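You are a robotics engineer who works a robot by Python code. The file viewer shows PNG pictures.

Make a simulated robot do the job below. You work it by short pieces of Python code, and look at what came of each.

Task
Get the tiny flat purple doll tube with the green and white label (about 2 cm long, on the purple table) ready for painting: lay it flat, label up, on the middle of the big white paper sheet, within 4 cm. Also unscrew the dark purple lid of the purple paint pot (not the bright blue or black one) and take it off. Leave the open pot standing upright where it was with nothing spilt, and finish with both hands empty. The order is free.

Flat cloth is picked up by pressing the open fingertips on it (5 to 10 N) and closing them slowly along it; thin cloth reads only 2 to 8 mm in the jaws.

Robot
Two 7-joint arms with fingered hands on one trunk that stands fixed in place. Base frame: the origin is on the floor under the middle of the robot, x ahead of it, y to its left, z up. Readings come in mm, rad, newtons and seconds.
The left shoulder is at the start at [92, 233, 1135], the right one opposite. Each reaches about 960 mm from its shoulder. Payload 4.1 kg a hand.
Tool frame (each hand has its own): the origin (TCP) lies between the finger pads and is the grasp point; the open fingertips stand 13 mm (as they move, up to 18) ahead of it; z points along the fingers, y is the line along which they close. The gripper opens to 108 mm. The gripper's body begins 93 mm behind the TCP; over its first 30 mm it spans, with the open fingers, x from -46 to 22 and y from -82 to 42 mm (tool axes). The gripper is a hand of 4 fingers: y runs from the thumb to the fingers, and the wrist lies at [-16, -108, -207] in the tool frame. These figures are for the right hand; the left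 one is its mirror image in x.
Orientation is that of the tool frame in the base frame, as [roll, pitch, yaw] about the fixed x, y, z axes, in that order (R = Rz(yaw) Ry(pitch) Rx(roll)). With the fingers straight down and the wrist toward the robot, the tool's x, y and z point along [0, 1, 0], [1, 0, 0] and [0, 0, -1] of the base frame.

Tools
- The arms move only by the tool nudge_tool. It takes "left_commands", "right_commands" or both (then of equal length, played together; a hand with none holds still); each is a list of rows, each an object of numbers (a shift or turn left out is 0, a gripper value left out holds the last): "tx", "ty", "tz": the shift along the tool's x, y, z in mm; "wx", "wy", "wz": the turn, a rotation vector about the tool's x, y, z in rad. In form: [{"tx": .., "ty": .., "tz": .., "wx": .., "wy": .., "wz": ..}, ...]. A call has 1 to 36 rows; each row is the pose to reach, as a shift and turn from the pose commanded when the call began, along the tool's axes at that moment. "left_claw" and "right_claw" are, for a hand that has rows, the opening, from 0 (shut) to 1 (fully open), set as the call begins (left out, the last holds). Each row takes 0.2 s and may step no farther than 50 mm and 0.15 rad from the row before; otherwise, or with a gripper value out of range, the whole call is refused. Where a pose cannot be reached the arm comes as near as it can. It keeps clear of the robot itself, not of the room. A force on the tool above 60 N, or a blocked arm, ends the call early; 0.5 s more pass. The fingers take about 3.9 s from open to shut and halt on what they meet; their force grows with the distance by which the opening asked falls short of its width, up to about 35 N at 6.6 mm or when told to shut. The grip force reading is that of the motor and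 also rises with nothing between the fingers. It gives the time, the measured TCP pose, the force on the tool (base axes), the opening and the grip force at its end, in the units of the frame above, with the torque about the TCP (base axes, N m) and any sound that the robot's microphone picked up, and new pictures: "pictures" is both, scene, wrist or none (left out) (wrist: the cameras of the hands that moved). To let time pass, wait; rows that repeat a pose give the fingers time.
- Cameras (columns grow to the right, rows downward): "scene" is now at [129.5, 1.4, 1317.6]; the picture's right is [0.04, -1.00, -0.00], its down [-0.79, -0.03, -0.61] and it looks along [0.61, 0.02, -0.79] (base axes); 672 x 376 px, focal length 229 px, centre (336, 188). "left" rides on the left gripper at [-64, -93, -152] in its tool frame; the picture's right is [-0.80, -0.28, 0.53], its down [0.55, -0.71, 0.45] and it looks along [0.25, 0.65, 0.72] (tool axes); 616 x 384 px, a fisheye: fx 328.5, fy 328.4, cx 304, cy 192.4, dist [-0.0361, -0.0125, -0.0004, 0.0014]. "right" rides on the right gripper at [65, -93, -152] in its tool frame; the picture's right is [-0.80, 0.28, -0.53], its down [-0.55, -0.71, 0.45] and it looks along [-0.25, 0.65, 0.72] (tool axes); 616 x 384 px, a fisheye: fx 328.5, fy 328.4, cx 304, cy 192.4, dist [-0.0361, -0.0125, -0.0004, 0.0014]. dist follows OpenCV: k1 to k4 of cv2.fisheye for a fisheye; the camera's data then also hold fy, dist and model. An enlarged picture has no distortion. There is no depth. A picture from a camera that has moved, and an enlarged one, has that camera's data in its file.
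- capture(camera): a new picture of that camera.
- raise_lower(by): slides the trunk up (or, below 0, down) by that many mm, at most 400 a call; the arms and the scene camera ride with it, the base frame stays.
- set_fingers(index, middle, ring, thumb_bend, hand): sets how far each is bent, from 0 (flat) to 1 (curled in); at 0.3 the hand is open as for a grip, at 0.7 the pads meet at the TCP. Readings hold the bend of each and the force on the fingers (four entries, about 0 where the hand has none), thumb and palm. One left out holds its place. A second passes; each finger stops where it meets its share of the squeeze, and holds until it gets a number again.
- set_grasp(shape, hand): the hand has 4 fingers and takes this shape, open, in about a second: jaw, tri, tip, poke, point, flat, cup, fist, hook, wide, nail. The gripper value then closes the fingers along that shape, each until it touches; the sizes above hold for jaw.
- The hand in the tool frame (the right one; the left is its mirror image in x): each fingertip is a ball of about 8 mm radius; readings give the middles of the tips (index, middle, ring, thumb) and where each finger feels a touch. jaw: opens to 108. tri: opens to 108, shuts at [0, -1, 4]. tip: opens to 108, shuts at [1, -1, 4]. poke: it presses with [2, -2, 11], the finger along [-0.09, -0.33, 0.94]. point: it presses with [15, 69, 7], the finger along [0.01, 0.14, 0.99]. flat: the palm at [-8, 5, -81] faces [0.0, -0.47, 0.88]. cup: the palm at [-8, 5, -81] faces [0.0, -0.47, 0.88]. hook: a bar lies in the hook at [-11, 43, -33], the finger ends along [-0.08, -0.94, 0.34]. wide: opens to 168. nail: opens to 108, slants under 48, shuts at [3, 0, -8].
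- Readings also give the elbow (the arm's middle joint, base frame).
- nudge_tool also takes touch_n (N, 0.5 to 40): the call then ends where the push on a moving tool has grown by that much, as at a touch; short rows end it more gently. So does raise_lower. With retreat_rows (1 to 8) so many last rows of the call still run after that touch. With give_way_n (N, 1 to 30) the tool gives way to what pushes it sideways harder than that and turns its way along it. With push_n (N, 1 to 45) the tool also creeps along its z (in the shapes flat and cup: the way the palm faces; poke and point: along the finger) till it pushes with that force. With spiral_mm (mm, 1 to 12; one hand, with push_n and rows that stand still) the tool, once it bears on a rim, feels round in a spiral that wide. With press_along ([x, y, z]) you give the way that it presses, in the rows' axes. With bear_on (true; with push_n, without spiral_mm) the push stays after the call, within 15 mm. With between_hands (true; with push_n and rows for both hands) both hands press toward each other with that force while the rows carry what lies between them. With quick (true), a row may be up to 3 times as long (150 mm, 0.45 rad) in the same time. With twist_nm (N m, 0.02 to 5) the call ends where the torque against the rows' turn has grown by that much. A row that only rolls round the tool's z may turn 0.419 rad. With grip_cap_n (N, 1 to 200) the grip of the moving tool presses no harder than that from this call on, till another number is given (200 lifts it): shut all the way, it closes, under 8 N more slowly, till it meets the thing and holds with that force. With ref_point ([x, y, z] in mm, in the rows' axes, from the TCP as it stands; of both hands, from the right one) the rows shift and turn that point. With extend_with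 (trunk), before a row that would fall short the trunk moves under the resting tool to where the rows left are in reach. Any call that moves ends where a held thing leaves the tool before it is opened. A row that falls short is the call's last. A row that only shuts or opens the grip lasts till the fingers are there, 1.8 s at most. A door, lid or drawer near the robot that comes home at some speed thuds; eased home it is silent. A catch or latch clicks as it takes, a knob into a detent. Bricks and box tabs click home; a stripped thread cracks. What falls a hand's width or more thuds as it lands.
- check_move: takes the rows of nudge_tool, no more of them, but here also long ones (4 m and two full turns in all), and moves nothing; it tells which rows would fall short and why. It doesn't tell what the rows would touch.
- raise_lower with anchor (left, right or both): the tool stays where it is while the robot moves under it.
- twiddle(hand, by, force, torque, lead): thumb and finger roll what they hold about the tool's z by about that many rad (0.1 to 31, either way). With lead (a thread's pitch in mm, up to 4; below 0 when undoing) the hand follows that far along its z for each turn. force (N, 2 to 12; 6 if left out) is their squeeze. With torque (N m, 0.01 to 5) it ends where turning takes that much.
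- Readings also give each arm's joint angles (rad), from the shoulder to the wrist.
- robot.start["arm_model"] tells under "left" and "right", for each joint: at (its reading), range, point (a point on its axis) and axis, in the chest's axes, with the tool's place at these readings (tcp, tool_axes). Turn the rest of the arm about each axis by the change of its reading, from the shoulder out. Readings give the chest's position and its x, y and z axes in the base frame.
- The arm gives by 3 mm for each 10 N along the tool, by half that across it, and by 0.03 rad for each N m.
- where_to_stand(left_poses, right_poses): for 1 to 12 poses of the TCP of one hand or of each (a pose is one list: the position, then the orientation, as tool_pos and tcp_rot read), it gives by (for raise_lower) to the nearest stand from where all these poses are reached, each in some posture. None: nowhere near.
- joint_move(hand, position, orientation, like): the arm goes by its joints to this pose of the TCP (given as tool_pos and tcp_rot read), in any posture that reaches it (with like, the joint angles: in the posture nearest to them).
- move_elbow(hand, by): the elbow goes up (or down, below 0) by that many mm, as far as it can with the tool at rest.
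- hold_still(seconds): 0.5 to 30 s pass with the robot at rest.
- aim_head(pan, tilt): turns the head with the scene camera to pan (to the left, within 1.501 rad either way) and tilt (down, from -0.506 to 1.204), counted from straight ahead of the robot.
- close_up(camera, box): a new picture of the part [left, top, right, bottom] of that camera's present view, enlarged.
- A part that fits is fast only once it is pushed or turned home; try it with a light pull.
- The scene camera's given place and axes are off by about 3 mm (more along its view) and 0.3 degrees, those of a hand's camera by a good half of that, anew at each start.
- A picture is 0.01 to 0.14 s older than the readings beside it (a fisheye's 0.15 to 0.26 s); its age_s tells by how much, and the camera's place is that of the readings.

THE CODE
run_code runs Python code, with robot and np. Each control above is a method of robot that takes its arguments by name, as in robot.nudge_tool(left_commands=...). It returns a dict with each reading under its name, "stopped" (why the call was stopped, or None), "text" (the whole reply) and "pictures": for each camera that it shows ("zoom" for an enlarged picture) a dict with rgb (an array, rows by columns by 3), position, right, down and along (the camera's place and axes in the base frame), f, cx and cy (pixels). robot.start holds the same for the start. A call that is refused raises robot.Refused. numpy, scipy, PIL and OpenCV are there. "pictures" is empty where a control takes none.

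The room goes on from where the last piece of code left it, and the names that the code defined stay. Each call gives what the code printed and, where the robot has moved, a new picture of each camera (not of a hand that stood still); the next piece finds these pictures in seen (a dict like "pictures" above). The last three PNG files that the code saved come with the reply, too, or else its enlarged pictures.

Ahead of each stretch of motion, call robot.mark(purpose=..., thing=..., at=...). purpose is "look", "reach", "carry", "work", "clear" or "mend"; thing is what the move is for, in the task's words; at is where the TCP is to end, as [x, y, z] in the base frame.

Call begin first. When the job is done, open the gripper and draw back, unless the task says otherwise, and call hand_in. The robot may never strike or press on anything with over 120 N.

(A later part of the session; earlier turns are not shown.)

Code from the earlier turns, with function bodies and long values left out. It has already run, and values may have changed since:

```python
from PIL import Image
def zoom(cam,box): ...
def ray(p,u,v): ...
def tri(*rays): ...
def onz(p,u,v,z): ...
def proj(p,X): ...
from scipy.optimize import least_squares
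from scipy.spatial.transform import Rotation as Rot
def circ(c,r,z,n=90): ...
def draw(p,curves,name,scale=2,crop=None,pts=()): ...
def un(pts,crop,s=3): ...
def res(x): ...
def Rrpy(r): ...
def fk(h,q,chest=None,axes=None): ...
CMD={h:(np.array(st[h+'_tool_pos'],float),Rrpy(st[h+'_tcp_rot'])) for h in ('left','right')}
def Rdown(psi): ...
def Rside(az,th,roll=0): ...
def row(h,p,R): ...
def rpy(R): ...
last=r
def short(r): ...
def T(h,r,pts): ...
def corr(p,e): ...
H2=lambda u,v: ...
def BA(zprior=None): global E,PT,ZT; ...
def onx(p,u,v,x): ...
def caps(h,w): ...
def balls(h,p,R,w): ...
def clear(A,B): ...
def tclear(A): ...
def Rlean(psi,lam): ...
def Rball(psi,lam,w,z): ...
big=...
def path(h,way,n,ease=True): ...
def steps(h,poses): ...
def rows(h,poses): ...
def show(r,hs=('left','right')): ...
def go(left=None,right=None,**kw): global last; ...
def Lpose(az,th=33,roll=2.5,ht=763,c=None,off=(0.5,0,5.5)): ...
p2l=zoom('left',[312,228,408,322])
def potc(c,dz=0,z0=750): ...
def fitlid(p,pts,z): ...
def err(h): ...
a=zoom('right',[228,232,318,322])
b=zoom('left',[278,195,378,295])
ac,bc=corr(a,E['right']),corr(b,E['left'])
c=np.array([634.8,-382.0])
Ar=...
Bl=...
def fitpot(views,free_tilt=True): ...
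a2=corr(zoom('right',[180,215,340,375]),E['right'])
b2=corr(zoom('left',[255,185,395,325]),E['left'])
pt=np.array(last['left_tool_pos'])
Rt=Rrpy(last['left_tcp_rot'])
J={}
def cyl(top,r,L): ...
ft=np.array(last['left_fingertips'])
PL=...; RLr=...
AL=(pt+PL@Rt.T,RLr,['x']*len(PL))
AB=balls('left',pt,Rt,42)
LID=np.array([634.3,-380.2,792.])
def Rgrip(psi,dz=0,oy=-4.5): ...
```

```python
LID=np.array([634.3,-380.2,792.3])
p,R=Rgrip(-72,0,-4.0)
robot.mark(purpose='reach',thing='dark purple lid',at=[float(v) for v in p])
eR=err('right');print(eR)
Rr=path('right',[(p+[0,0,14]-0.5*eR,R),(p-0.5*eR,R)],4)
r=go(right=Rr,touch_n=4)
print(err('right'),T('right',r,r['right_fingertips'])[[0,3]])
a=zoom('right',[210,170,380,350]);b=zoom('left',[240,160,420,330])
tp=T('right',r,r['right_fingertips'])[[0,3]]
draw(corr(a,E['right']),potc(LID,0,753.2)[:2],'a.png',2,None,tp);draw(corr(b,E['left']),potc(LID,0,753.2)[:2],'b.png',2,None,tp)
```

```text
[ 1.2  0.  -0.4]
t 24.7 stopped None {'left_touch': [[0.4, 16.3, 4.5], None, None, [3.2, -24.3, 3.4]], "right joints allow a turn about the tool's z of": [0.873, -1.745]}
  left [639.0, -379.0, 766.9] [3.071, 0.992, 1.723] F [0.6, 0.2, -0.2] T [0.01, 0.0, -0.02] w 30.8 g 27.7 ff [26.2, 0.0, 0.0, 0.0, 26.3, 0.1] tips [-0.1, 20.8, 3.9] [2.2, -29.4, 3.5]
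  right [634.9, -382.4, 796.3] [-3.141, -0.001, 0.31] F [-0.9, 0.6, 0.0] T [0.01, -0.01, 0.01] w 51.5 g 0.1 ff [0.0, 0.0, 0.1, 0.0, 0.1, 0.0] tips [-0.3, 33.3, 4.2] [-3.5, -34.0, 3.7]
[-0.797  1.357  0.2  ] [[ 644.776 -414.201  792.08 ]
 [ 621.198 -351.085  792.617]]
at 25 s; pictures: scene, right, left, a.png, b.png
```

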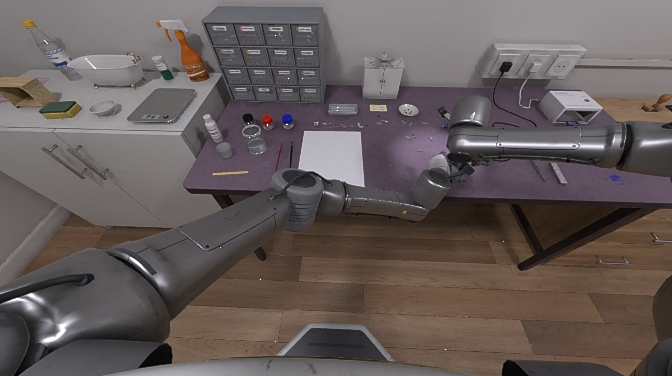

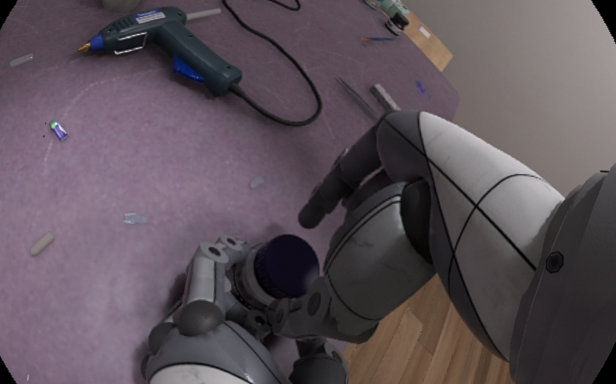

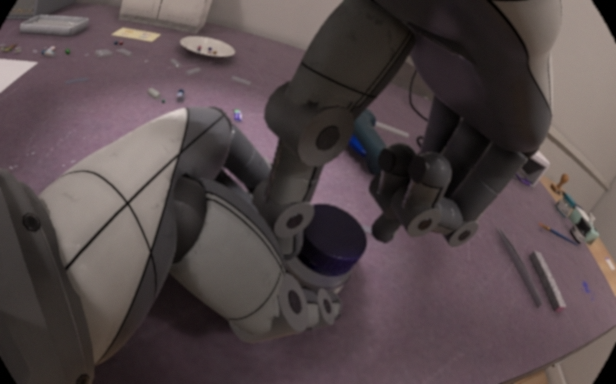

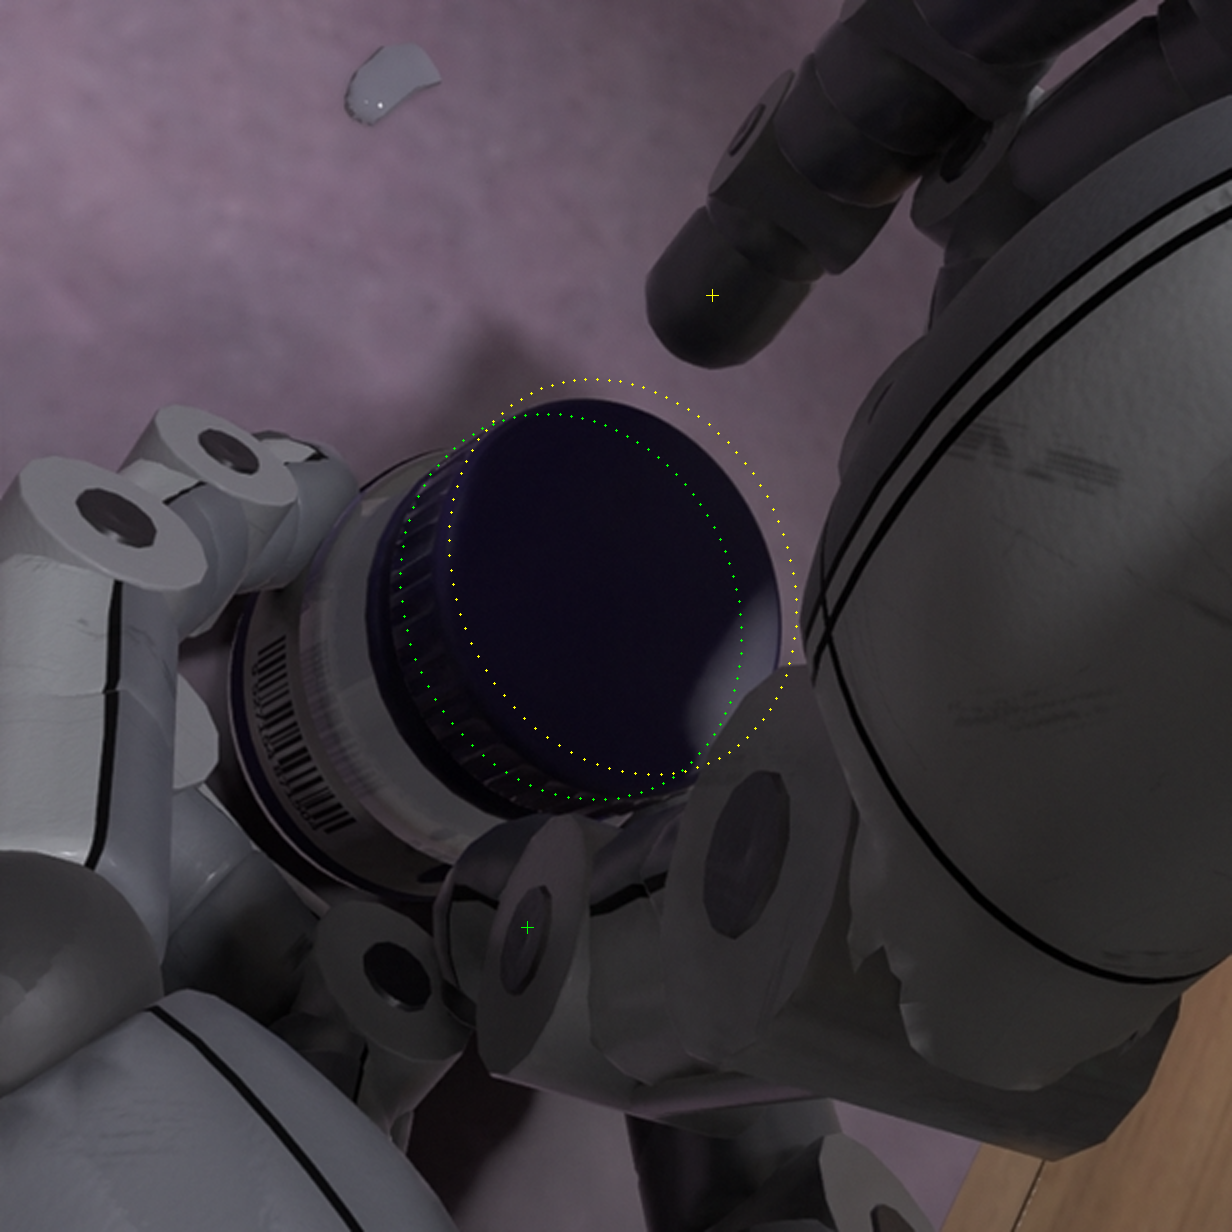

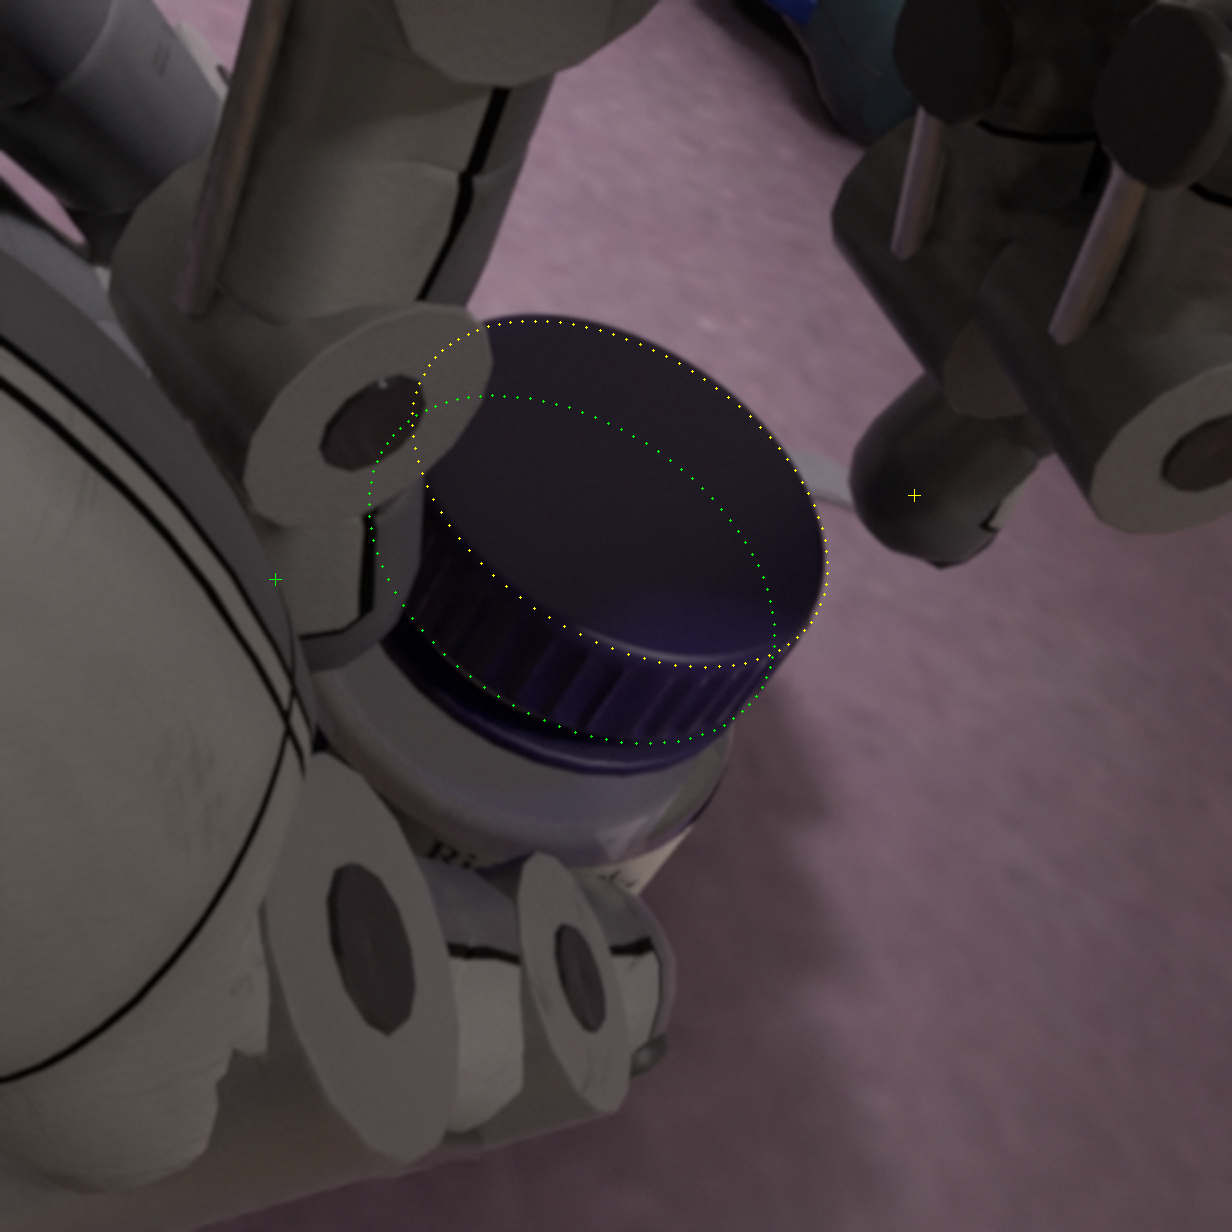

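```python
p0,R0=CMD['right']
r=go(right=[(p0+[1.0,-0.5,-1.2],R0)]*3,right_claw=0.0,grip_cap_n=25)
print(err('right'),T('right',r,r['right_fingertips'])[[0,3]],T('right',r,r['right_fingertips'])[[0,3]].mean(0),T('left',r,r['left_fingertips'])[[0,3]].mean(0))
a=zoom('right',[210,170,380,350]);b=zoom('left',[240,160,420,330])
```

```text
t 25.8 stopped None {'left_mean force': [0.18, -0.27, -0.03], 'left_touch': [[-0.2, 16.6, 4.2], None, None, [3.2, -23.6, 2.9]], 'right_mean force': [-0.45, -0.06, -0.03], "right joints allow a turn about the tool's z of": [0.873, -1.745]}
  left [639.0, -379.0, 766.8] [3.071, 0.992, 1.723] F [-0.8, -0.1, 0.2] T [0.0, 0.0, -0.02] w 30.8 g 28.1 ff [25.9, 0.0, 0.1, 0.0, 25.9, 0.0] tips [-0.1, 20.8, 3.9] [2.2, -29.4, 3.5]
  right [636.7, -384.4, 795.1] [-3.141, -0.003, 0.31] F [-0.6, 0.4, -0.6] T [-0.02, -0.01, -0.03] w 37.4 g 0.0 ff [0.1, 0.0, 0.0, 0.0, 0.0, 0.1] tips [0.7, 21.9, 4.2] [-3.3, -32.3, 3.1]
[ 0.003 -0.143  0.2  ] [[ 644.059 -405.036  790.889]
 [ 623.712 -354.642  792.009]] [ 633.885 -379.839  791.449] [ 635.438 -382.348  763.736]
at 26 s; pictures: scene, right, 076_zoom.png, 077_zoom.png
```

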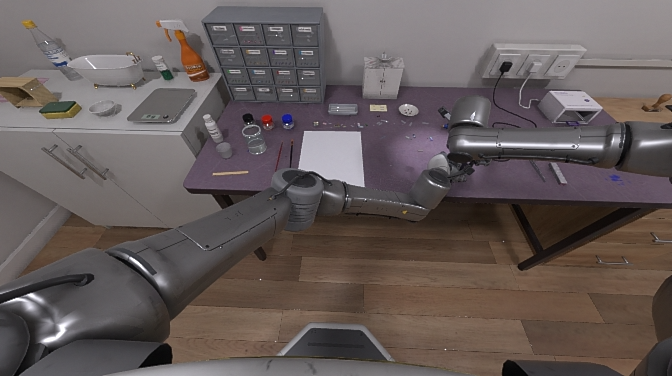

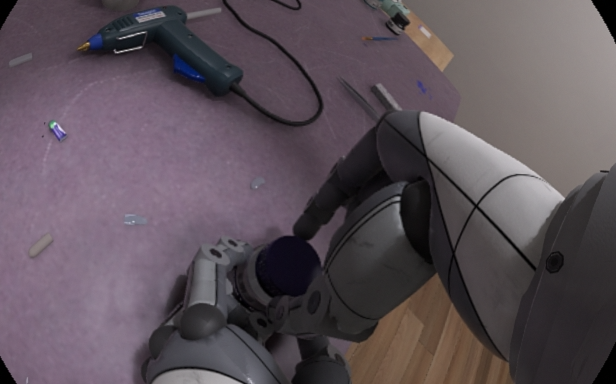

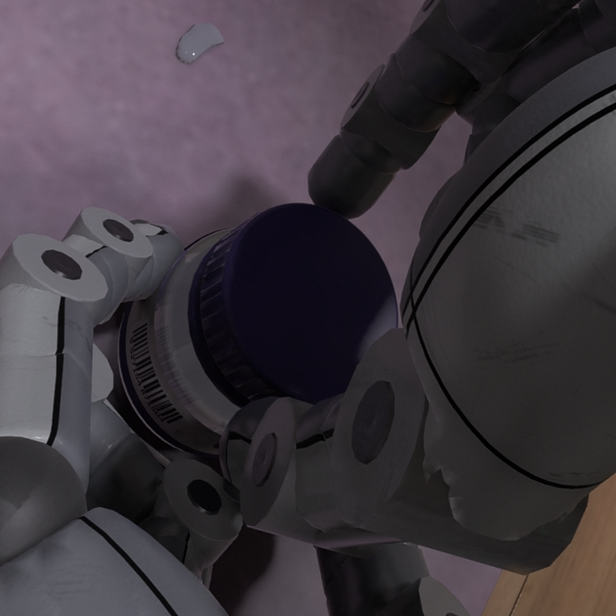

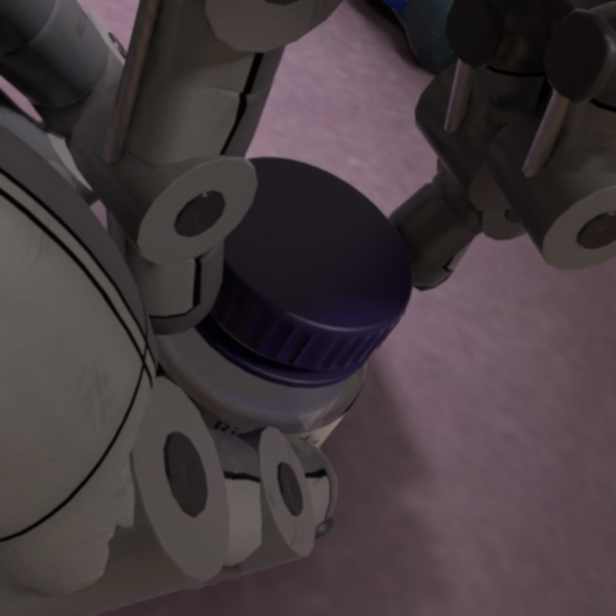

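```python
def arc(h,c,deg,n,dz=0,ease=True,bump=0,start=None):
    p0,R0=start or CMD[h];out=[]
    for u in np.arange(1,n+1)/n:
        s=0.5*u+0.5*u*u*(3-2*u) if ease else u
        Q=Rot.from_euler('z',deg*s,degrees=True).as_matrix();cc=np.array([c[0],c[1],0])
        out.append((cc+Q@(p0-cc)+[0,0,dz*s+bump*np.sin(np.pi*u)],Q@R0))
    return out
def mid(h,r=None):
    r=r or last;return T(h,r,r[h+'_fingertips'])[[0,3]].mean(0)
robot.mark(purpose='work',thing='dark purple lid',at=[float(v) for v in arc('right',LID,58,1)[-1][0]])
r=go(right=[CMD['right']]*2,right_claw=0.0)
if r['right_gripper_force']>15:
    b0=zoom('left',[240,160,420,330])
    c=mid('right')-err('right');print('axis',c)
    r=go(right=arc('right',c,58,10,dz=0.4),twist_nm=1.0)
    print(err('right'),mid('right'),mid('left'))
a=zoom('right',[210,170,380,350]);b=zoom('left',[240,160,420,330])
```

```text
t 26.8 stopped None {'left_mean force': [0.79, 0.85, 0.28], 'left_touch': [[0.2, 16.6, 4.1], None, None, [1.7, -24.7, 3.1]], 'right_mean force': [-0.91, -0.74, 0.06], 'right_touch': [[0.6, 11.7, 4.0], None, None, [-0.6, -23.8, 2.8]], "right joints allow a turn about the tool's z of": [0.873, -1.745]}
  left [639.4, -378.7, 766.9] [3.074, 0.993, 1.727] F [1.2, 0.6, -0.1] T [-0.04, 0.01, -0.05] w 30.8 g 27.7 ff [27.4, 0.0, 0.0, 0.0, 26.3, 0.0] tips [-0.1, 20.8, 3.9] [2.2, -29.4, 3.5]
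  right [636.3, -384.4, 794.9] [-3.141, -0.001, 0.31] F [-1.1, -0.4, 0.2] T [-0.02, 0.01, 0.03] w 27.6 g 11.2 ff [21.4, 0.0, 0.0, 0.0, 21.0, 0.0] tips [1.1, 17.0, 4.7] [-2.1, -29.6, 2.5]
at 27 s; pictures: scene, right, 080_zoom.png, 081_zoom.png
```

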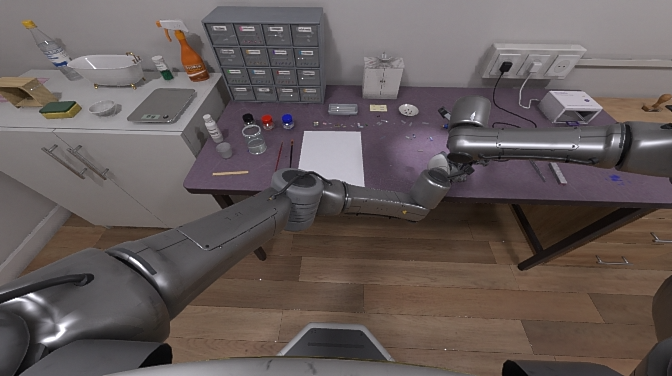

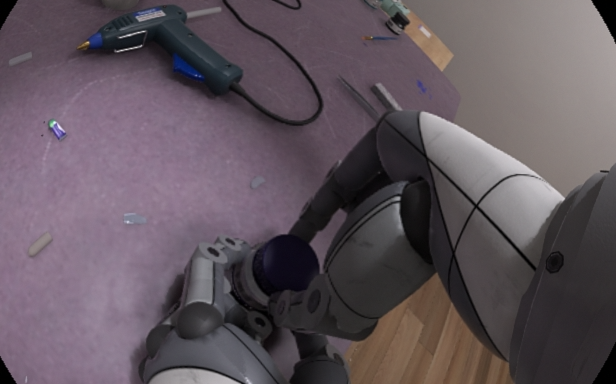

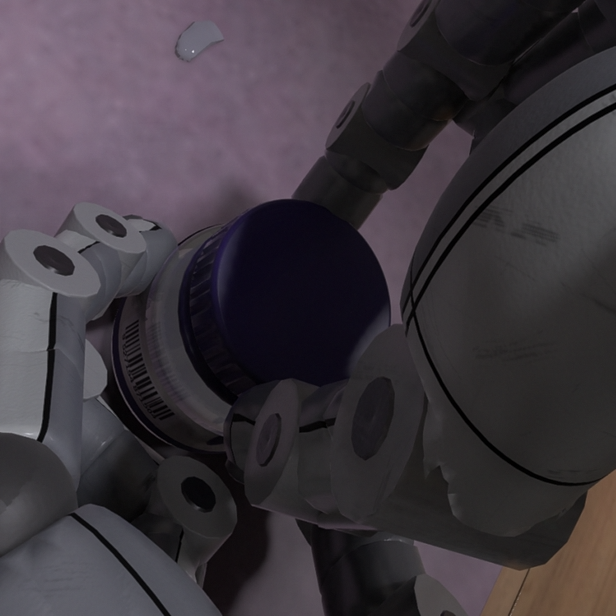

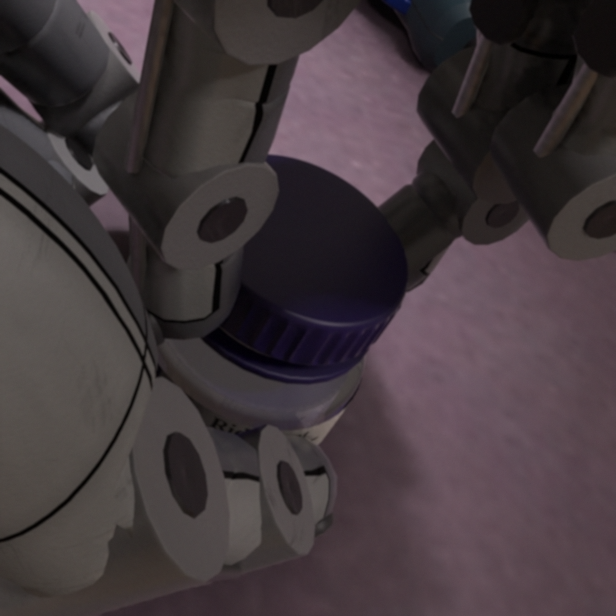

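```python
b0=b
c=mid('right')-err('right');print('axis',c)
r=go(right=arc('right',c,58,10,dz=0.4),twist_nm=1.0)
print(err('right'),mid('right'),mid('left'))
a=zoom('right',[210,170,380,350]);b=zoom('left',[240,160,420,330])
```

```text
axis [ 634.302 -378.407  791.303]
t 29.3 stopped None {'left_touch': [[-0.3, 13.3, -2.3], [9.2, 4.9, -36.4], None, [2.7, -17.9, -2.7]], "right joints allow a turn about the tool's z of": [1.92, -0.698]}
  left [641.0, -375.5, 767.8] [3.076, 0.997, 1.734] F [3.4, 8.5, -0.7] T [-0.28, 0.07, -0.04] w 27.9 g 27.7 ff [22.8, 25.0, 0.1, 0.0, 21.5, 0.0] tips [-2.3, 15.4, 2.6] [0.5, -22.8, 1.2]
  right [641.2, -383.2, 794.2] [3.134, 0.005, 1.324] F [-2.4, -10.5, 0.1] T [-0.01, -0.01, 0.07] w 19.4 g 0.1 ff [0.0, 0.0, 0.1, 0.1, 0.1, 0.0] tips [3.6, -0.8, -2.9] [1.3, -12.0, 0.6]
[ 0.668 -3.724 -1.1  ] [ 635.586 -379.253  795.289] [ 637.851 -378.334  767.395]
at 29 s; pictures: scene, right, left, 084_zoom.png, 085_zoom.png
```

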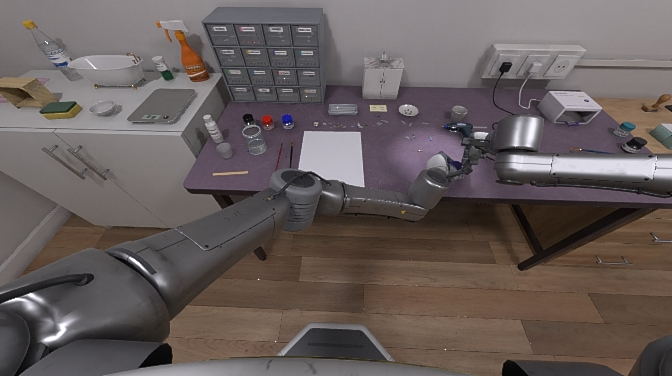

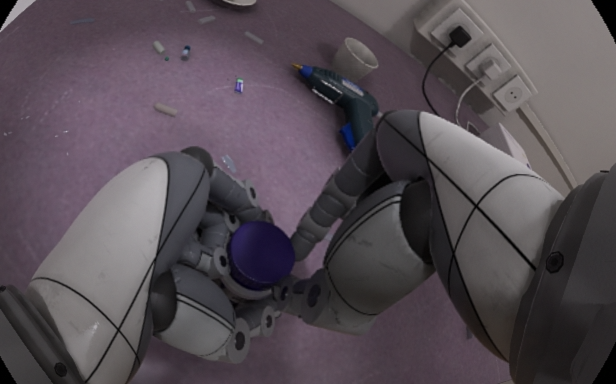

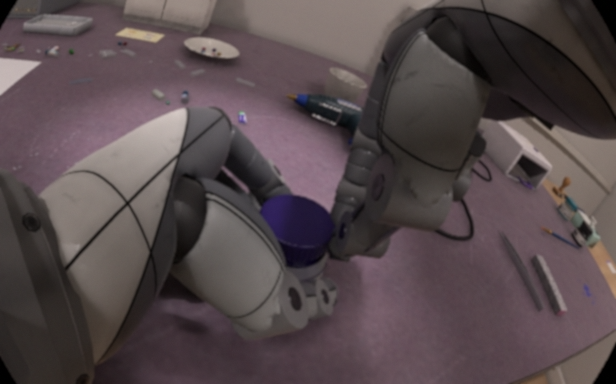

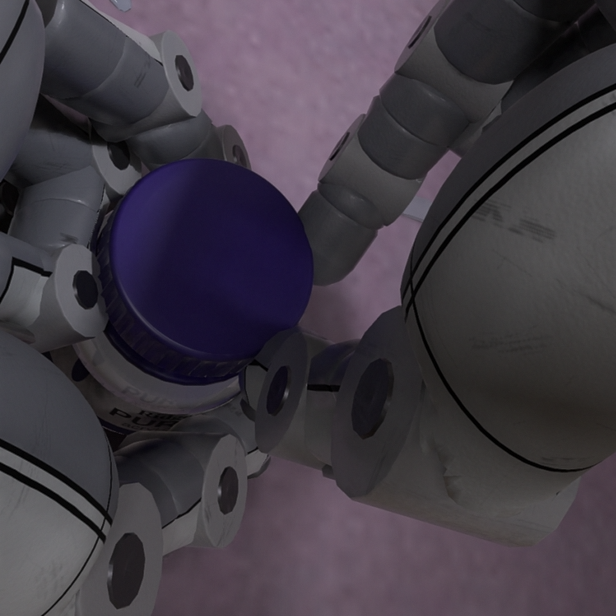

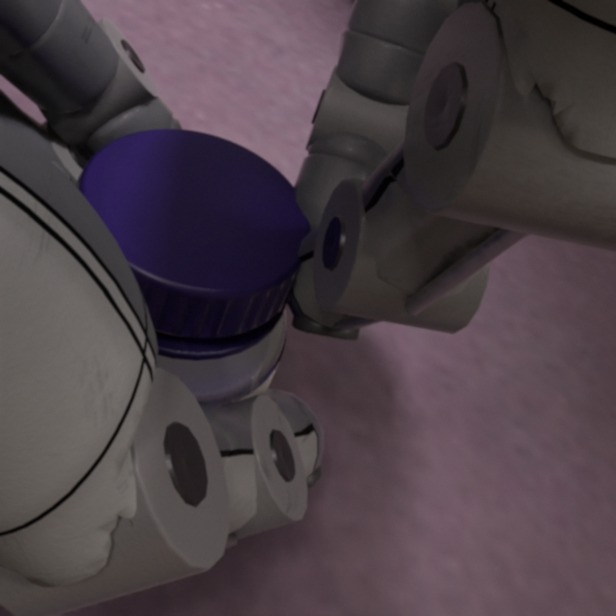

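```python
print(last['text'])
a=zoom('right',[212,210,312,310]);b=zoom('left',[245,180,350,290])
ac,bc=corr(a,E['right']),corr(b,E['left'])
def bright(p,g=0.6):
    q=dict(p);q['rgb']=(255*(p['rgb']/255.)**g).astype(np.uint8);return q
draw(bright(ac),[],'a.png',2,[20,20,600,600]);draw(bright(bc),[],'b.png',2,[20,20,600,600])
s_=zoom('scene',[420,135,500,190]);Image.fromarray(bright(s_)['rgb']).save('c.png')
```

```text
t: 29.3
left_tool_pos: [641.0, -375.5, 767.8]
left_tcp_rot: [3.076, 0.997, 1.734]
left_contact_force: [3.4, 8.5, -0.7]
left_torque: [-0.28, 0.07, -0.04]
left_width: 27.9
left_gripper_force: 27.7
left_shape: tip
left_bend: [0.66, 1.0, 1.0, 0.55]
left_finger forces: [22.8, 25.0, 0.1, 0.0, 21.5, 0.0]
left_fingertips: [[-2.3, 15.4, 2.6], [8.8, -1.8, -65.6], [27.1, -3.7, -71.0], [0.5, -22.8, 1.2]]
left_touch: [[-0.3, 13.3, -2.3], [9.2, 4.9, -36.4], -, [2.7, -17.9, -2.7]]
left_joint angles: [1.134, -0.134, -1.573, 0.967, -0.155, -0.735, 2.838]
left_elbow: [391.9, 95.2, 936.3]
right_tool_pos: [641.2, -383.2, 794.2]
right_tcp_rot: [3.134, 0.005, 1.324]
right_contact_force: [-2.4, -10.5, 0.1]
right_torque: [-0.01, -0.01, 0.07]
right_width: 19.4
right_gripper_force: 0.1
right_shape: tip
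right_bend: [0.74, 1.0, 1.0, 0.61]
right_finger forces: [0.0, 0.0, 0.1, 0.1, 0.1, 0.0]
right_fingertips: [[3.6, -0.8, -2.9], [-8.2, -3.5, -64.6], [-28.3, -3.7, -70.6], [1.3, -12.0, 0.6]]
right_joint angles: [1.145, 1.368, -1.613, 2.014, 0.599, -0.932, 1.621]
right_elbow: [280.3, -569.5, 1132.8]
right joints allow a turn about the tool's z of: [1.92, -0.698]
trunk travel left (down, up): [-621.0, 319.0]
chest position: [5.3, -3.9, 1113.0]
chest axes: [[1.0, 0.0, -0.0042], [0.0, 1.0, 0.0026], [0.0042, -0.0026, 1.0]]
head pan, tilt: [0.038, 0.909]
at 29 s; pictures: a.png, b.png, c.png
```

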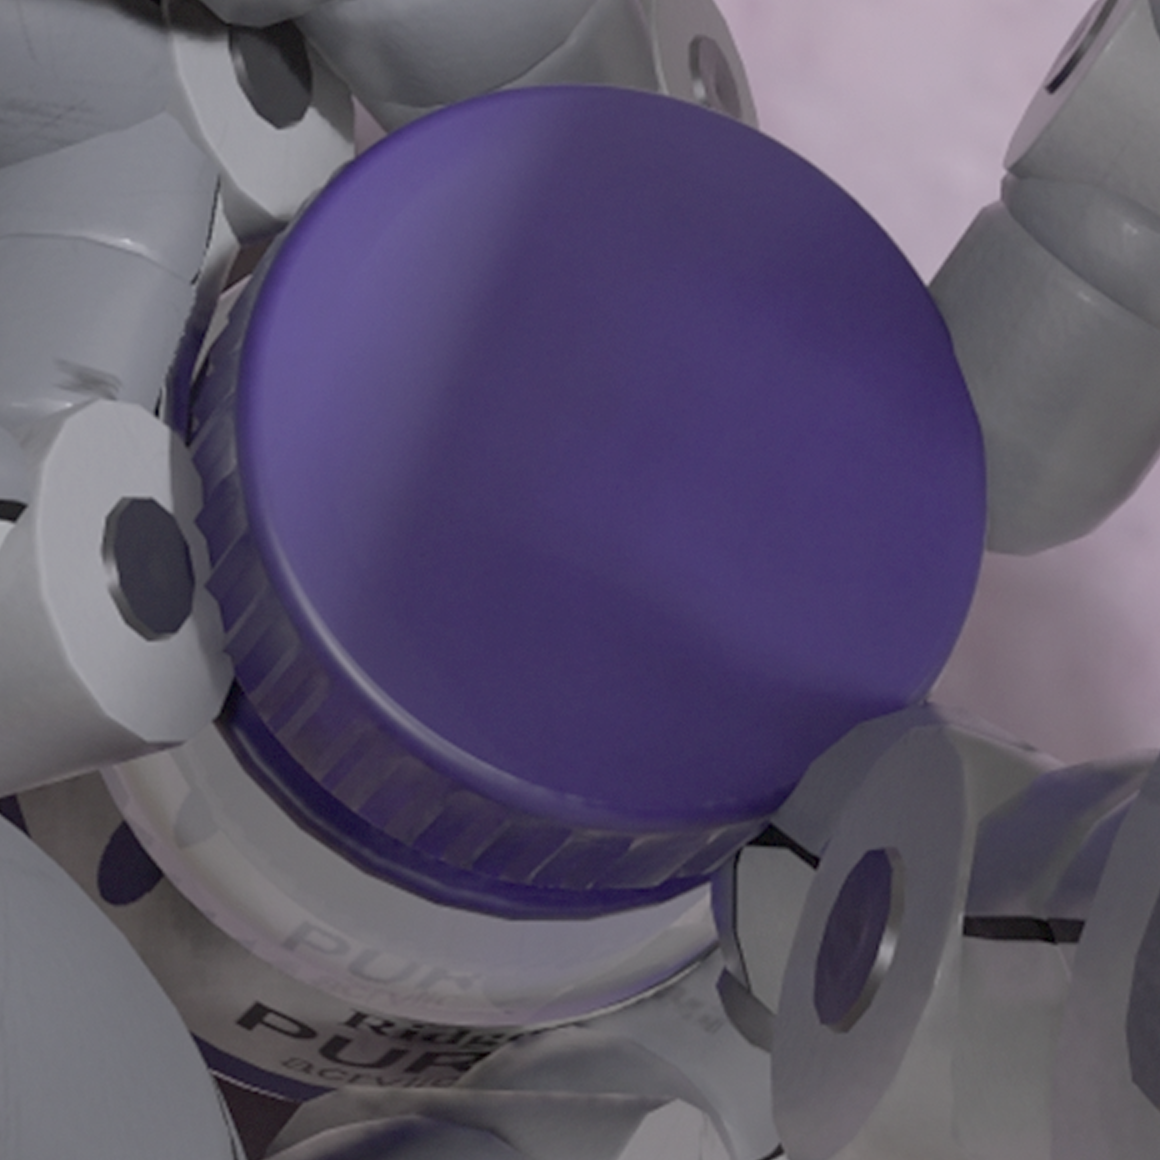

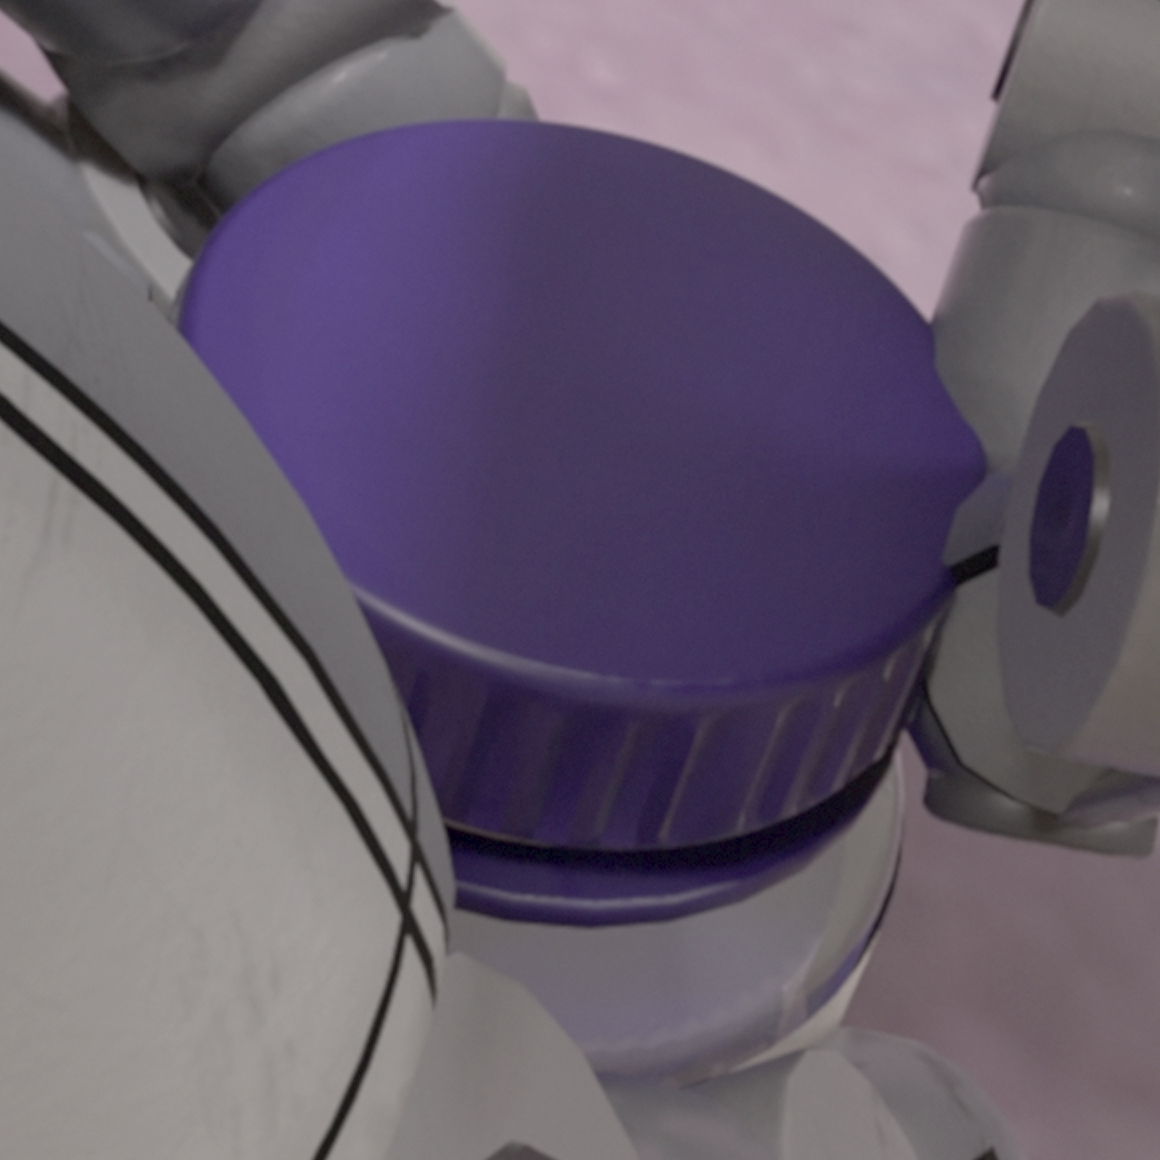

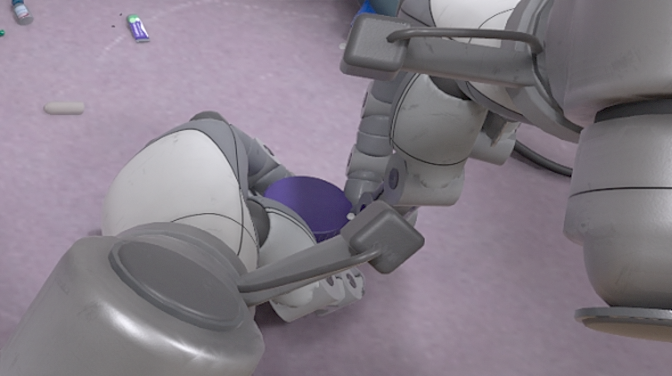

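```python
Ar={'top':un([(570,85),(440,110),(310,205),(243,360),(255,545),(345,705),(500,805),(650,828),(780,805),(935,680),(985,520),(950,335),(860,200),(720,112)],(20,20),2),
    'lb':un([(250,690),(340,795),(450,860),(580,890),(690,878)],(20,20),2),
    'lt':un([(110,790),(200,905),(320,985),(460,1025),(600,1012),(700,965)],(20,20),2)}
Bl={'top':un([(490,121),(350,142),(235,210),(185,310),(640,140),(780,198),(900,290),(940,605),(850,670),(680,703),(520,683),(390,625)],(20,20),2),
    'lb':un([(460,828),(620,850),(760,832),(870,775)],(20,20),2),
    'lt':un([(620,1085),(740,1068),(830,1005),(890,900)],(20,20),2)}
x=fitpot([(ac,Ar),(bc,Bl)])
print(T('left',last,[t for t in last['left_touch'] if t]))
print(T('right',last,last['right_fingertips']))
```

```text
[ 637.559 -357.931  797.985    0.011    0.123   18.317] 0.9516588076118244
[[ 653.541 -370.905  769.771]
 [ 637.659 -339.8    779.964]
 [ 622.756 -375.724  766.358]]
[[ 641.286 -379.494  797.076]
 [ 635.406 -389.864  858.812]
 [ 630.265 -409.265  864.91 ]
 [ 629.885 -379.012  793.502]]
at 29 s; pictures: none, as the robot has not moved
```

```python
def oncyl(p,u,v,c,n,r=21.45):
    o,d=ray(p,u,v);n=np.array(n,float);n/=np.linalg.norm(n)
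    o2=(o-c)-n*np.dot(o-c,n);d2=d-n*np.dot(d,n)
    A_,B_,C_=d2@d2,2*o2@d2,o2@o2-r*r
    t=(-B_-np.sqrt(max(B_*B_-4*A_*C_,0)))/(2*A_);q=o2+t*d2
    return np.degrees(np.arctan2(q[1],q[0]))%360,np.dot(o+t*d-c,n)
c0=np.array([639.6,-380.1,794.4])
print('before drip',oncyl(corr(p2l,E['left']),*un([(158,685)],(60,60),2)[0],c0,[0,0,1]),'P foot',oncyl(corr(p2l,E['left']),*un([(275,818)],(60,60),2)[0],c0,[0,0,1]))
print('now drip',oncyl(ac,*un([(112,903)],(20,20),2)[0],x[:3],[x[3],x[4],1]),'P foot',oncyl(ac,*un([(243,1027)],(20,20),2)[0],x[:3],[x[3],x[4],1]))
fitpot([(ac,Ar)]);fitpot([(bc,Bl)])
AB=balls('left',np.array(last['left_tool_pos']),Rrpy(last['left_tcp_rot']),30)
for z in (830,845,860):
    print(z,[(psi,clear(AB,balls('right',np.array([641,-395,z]),Rdown(psi),108))) for psi in (-14,-40,-70)])
print(CMD)
```

```text
before drip (np.float64(122.0192857999338), np.float64(-31.85126947536571)) P foot (np.float64(147.30459616740112), np.float64(-33.21107631748146))
now drip (np.float64(144.44067505803417), np.float64(-29.03902099742987)) P foot (np.float64(168.35129428175458), np.float64(-32.28847244509797))
[ 579.977 -300.832  954.618   -0.553    0.175   17.361] 0.17490449260234806
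[ 639.201 -356.933  796.127    0.03     0.137   18.689] 0.20094555795705868
830 [(-14, (35.7, 'tmcp', 'ttip')), (-40, (12.3, 'tmeta', 'ttip')), (-70, (2.2, 'tmeta', 'ttip'))]
845 [(-14, (44.0, 'tmeta', 'ttip')), (-40, (23.2, 'tmeta', 'ttip')), (-70, (13.1, 'tmeta', 'ttip'))]
860 [(-14, (53.4, 'tmeta', 'ttip')), (-40, (35.0, 'tmeta', 'ttip')), (-70, (24.4, 'tmeta', 'ttip'))]
{'left': (array([ 636.979, -380.985,  765.673]), array([[-0.085,  0.978,  0.193],
       [ 0.539,  0.208, -0.816],
       [-0.838,  0.035, -0.544]])), 'right': (array([ 640.532, -379.476,  795.3  ]), array([[ 0.242,  0.97 ,  0.   ],
       [ 0.97 , -0.242,  0.   ],
       [ 0.   ,  0.   , -1.   ]]))}
at 29 s; pictures: none, as the robot has not moved
```

```python
p0,R0=CMD['right']
robot.mark(purpose='mend',thing='dark purple lid',at=[641,-392,838])
r=go(right=path('right',[(p0+[-2,-11,3],R0),([641,-392,838],Rdown(-25))],5))
r=robot.set_grasp(shape='tri',hand='right');last=r;show(r);print(r['right_fingertips'])
a=zoom('left',[245,180,360,300]);bc=corr(a,E['left'])
a=zoom('right',[170,220,290,340]);ac=corr(a,E['right'])
draw(bright(ac),[],'a.png',2,[20,20,600,600]);draw(bright(bc),[],'b.png',2,[20,20,600,600])
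```

```text
t 30.2 stopped stopped in row 3 (right hand): the held thing left the tool; the commanded pose is now the measured one {'left_touch': [[-5.0, 11.9, -2.7], [7.9, 3.7, -36.5], None, [3.1, -19.6, -4.1]], "right joints allow a turn about the tool's z of": [1.745, -0.698], 'stopped in row 3 (right hand)': 'the held thing left the tool; the commanded pose is now the measured one'}
  left [639.3, -379.4, 766.7] [3.077, 0.992, 1.728] F [0.9, -0.6, -0.1] T [-0.02, -0.05, -0.02] w 24.1 g 19.7 ff [13.6, 9.4, 0.0, 0.0, 14.4, 0.0] tips [-6.8, 12.7, 2.9] [0.8, -23.1, 1.3]
  right [639.8, -392.6, 809.8] [3.14, -0.001, 1.257] F [-0.8, 0.9, 0.1] T [0.03, -0.02, 0.01] w 0.2 g 0.1 ff [0.0, 0.1, 0.0, 0.0, 0.0, 0.0] tips [2.8, 3.8, 3.4] [1.3, -11.1, 2.8]
t 31.1 stopped None {'left_touch': [[0.6, 13.3, -3.7], [10.2, 3.6, -35.9], None, [3.4, -20.0, -3.7]]}
  left [639.4, -379.4, 766.6] [3.072, 0.993, 1.723] F [-0.4, -0.2, 0.7] T [0.0, -0.03, 0.01] w 23.8 g 19.1 ff [16.0, 10.2, 0.0, 0.0, 16.2, 0.0] tips [-0.3, 14.1, 2.7] [0.8, -23.1, 1.3]
  right [639.7, -392.6, 810.2] [3.14, 0.001, 1.257] F [0.9, -0.6, 1.4] T [0.01, -0.01, 0.01] w 104.3 g 0.1 ff [0.1, 0.1, 0.1, 0.1, 0.0, 0.0] tips [7.3, 53.4, 6.1] [-6.3, -59.3, 2.8]
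[[7.3, 53.4, 6.1], [-10.2, 57.2, 4.2], [-27.2, -6.9, -59.9], [-6.3, -59.3, 2.8]]
at 31 s; pictures: scene, right, left, a.png, b.png
```

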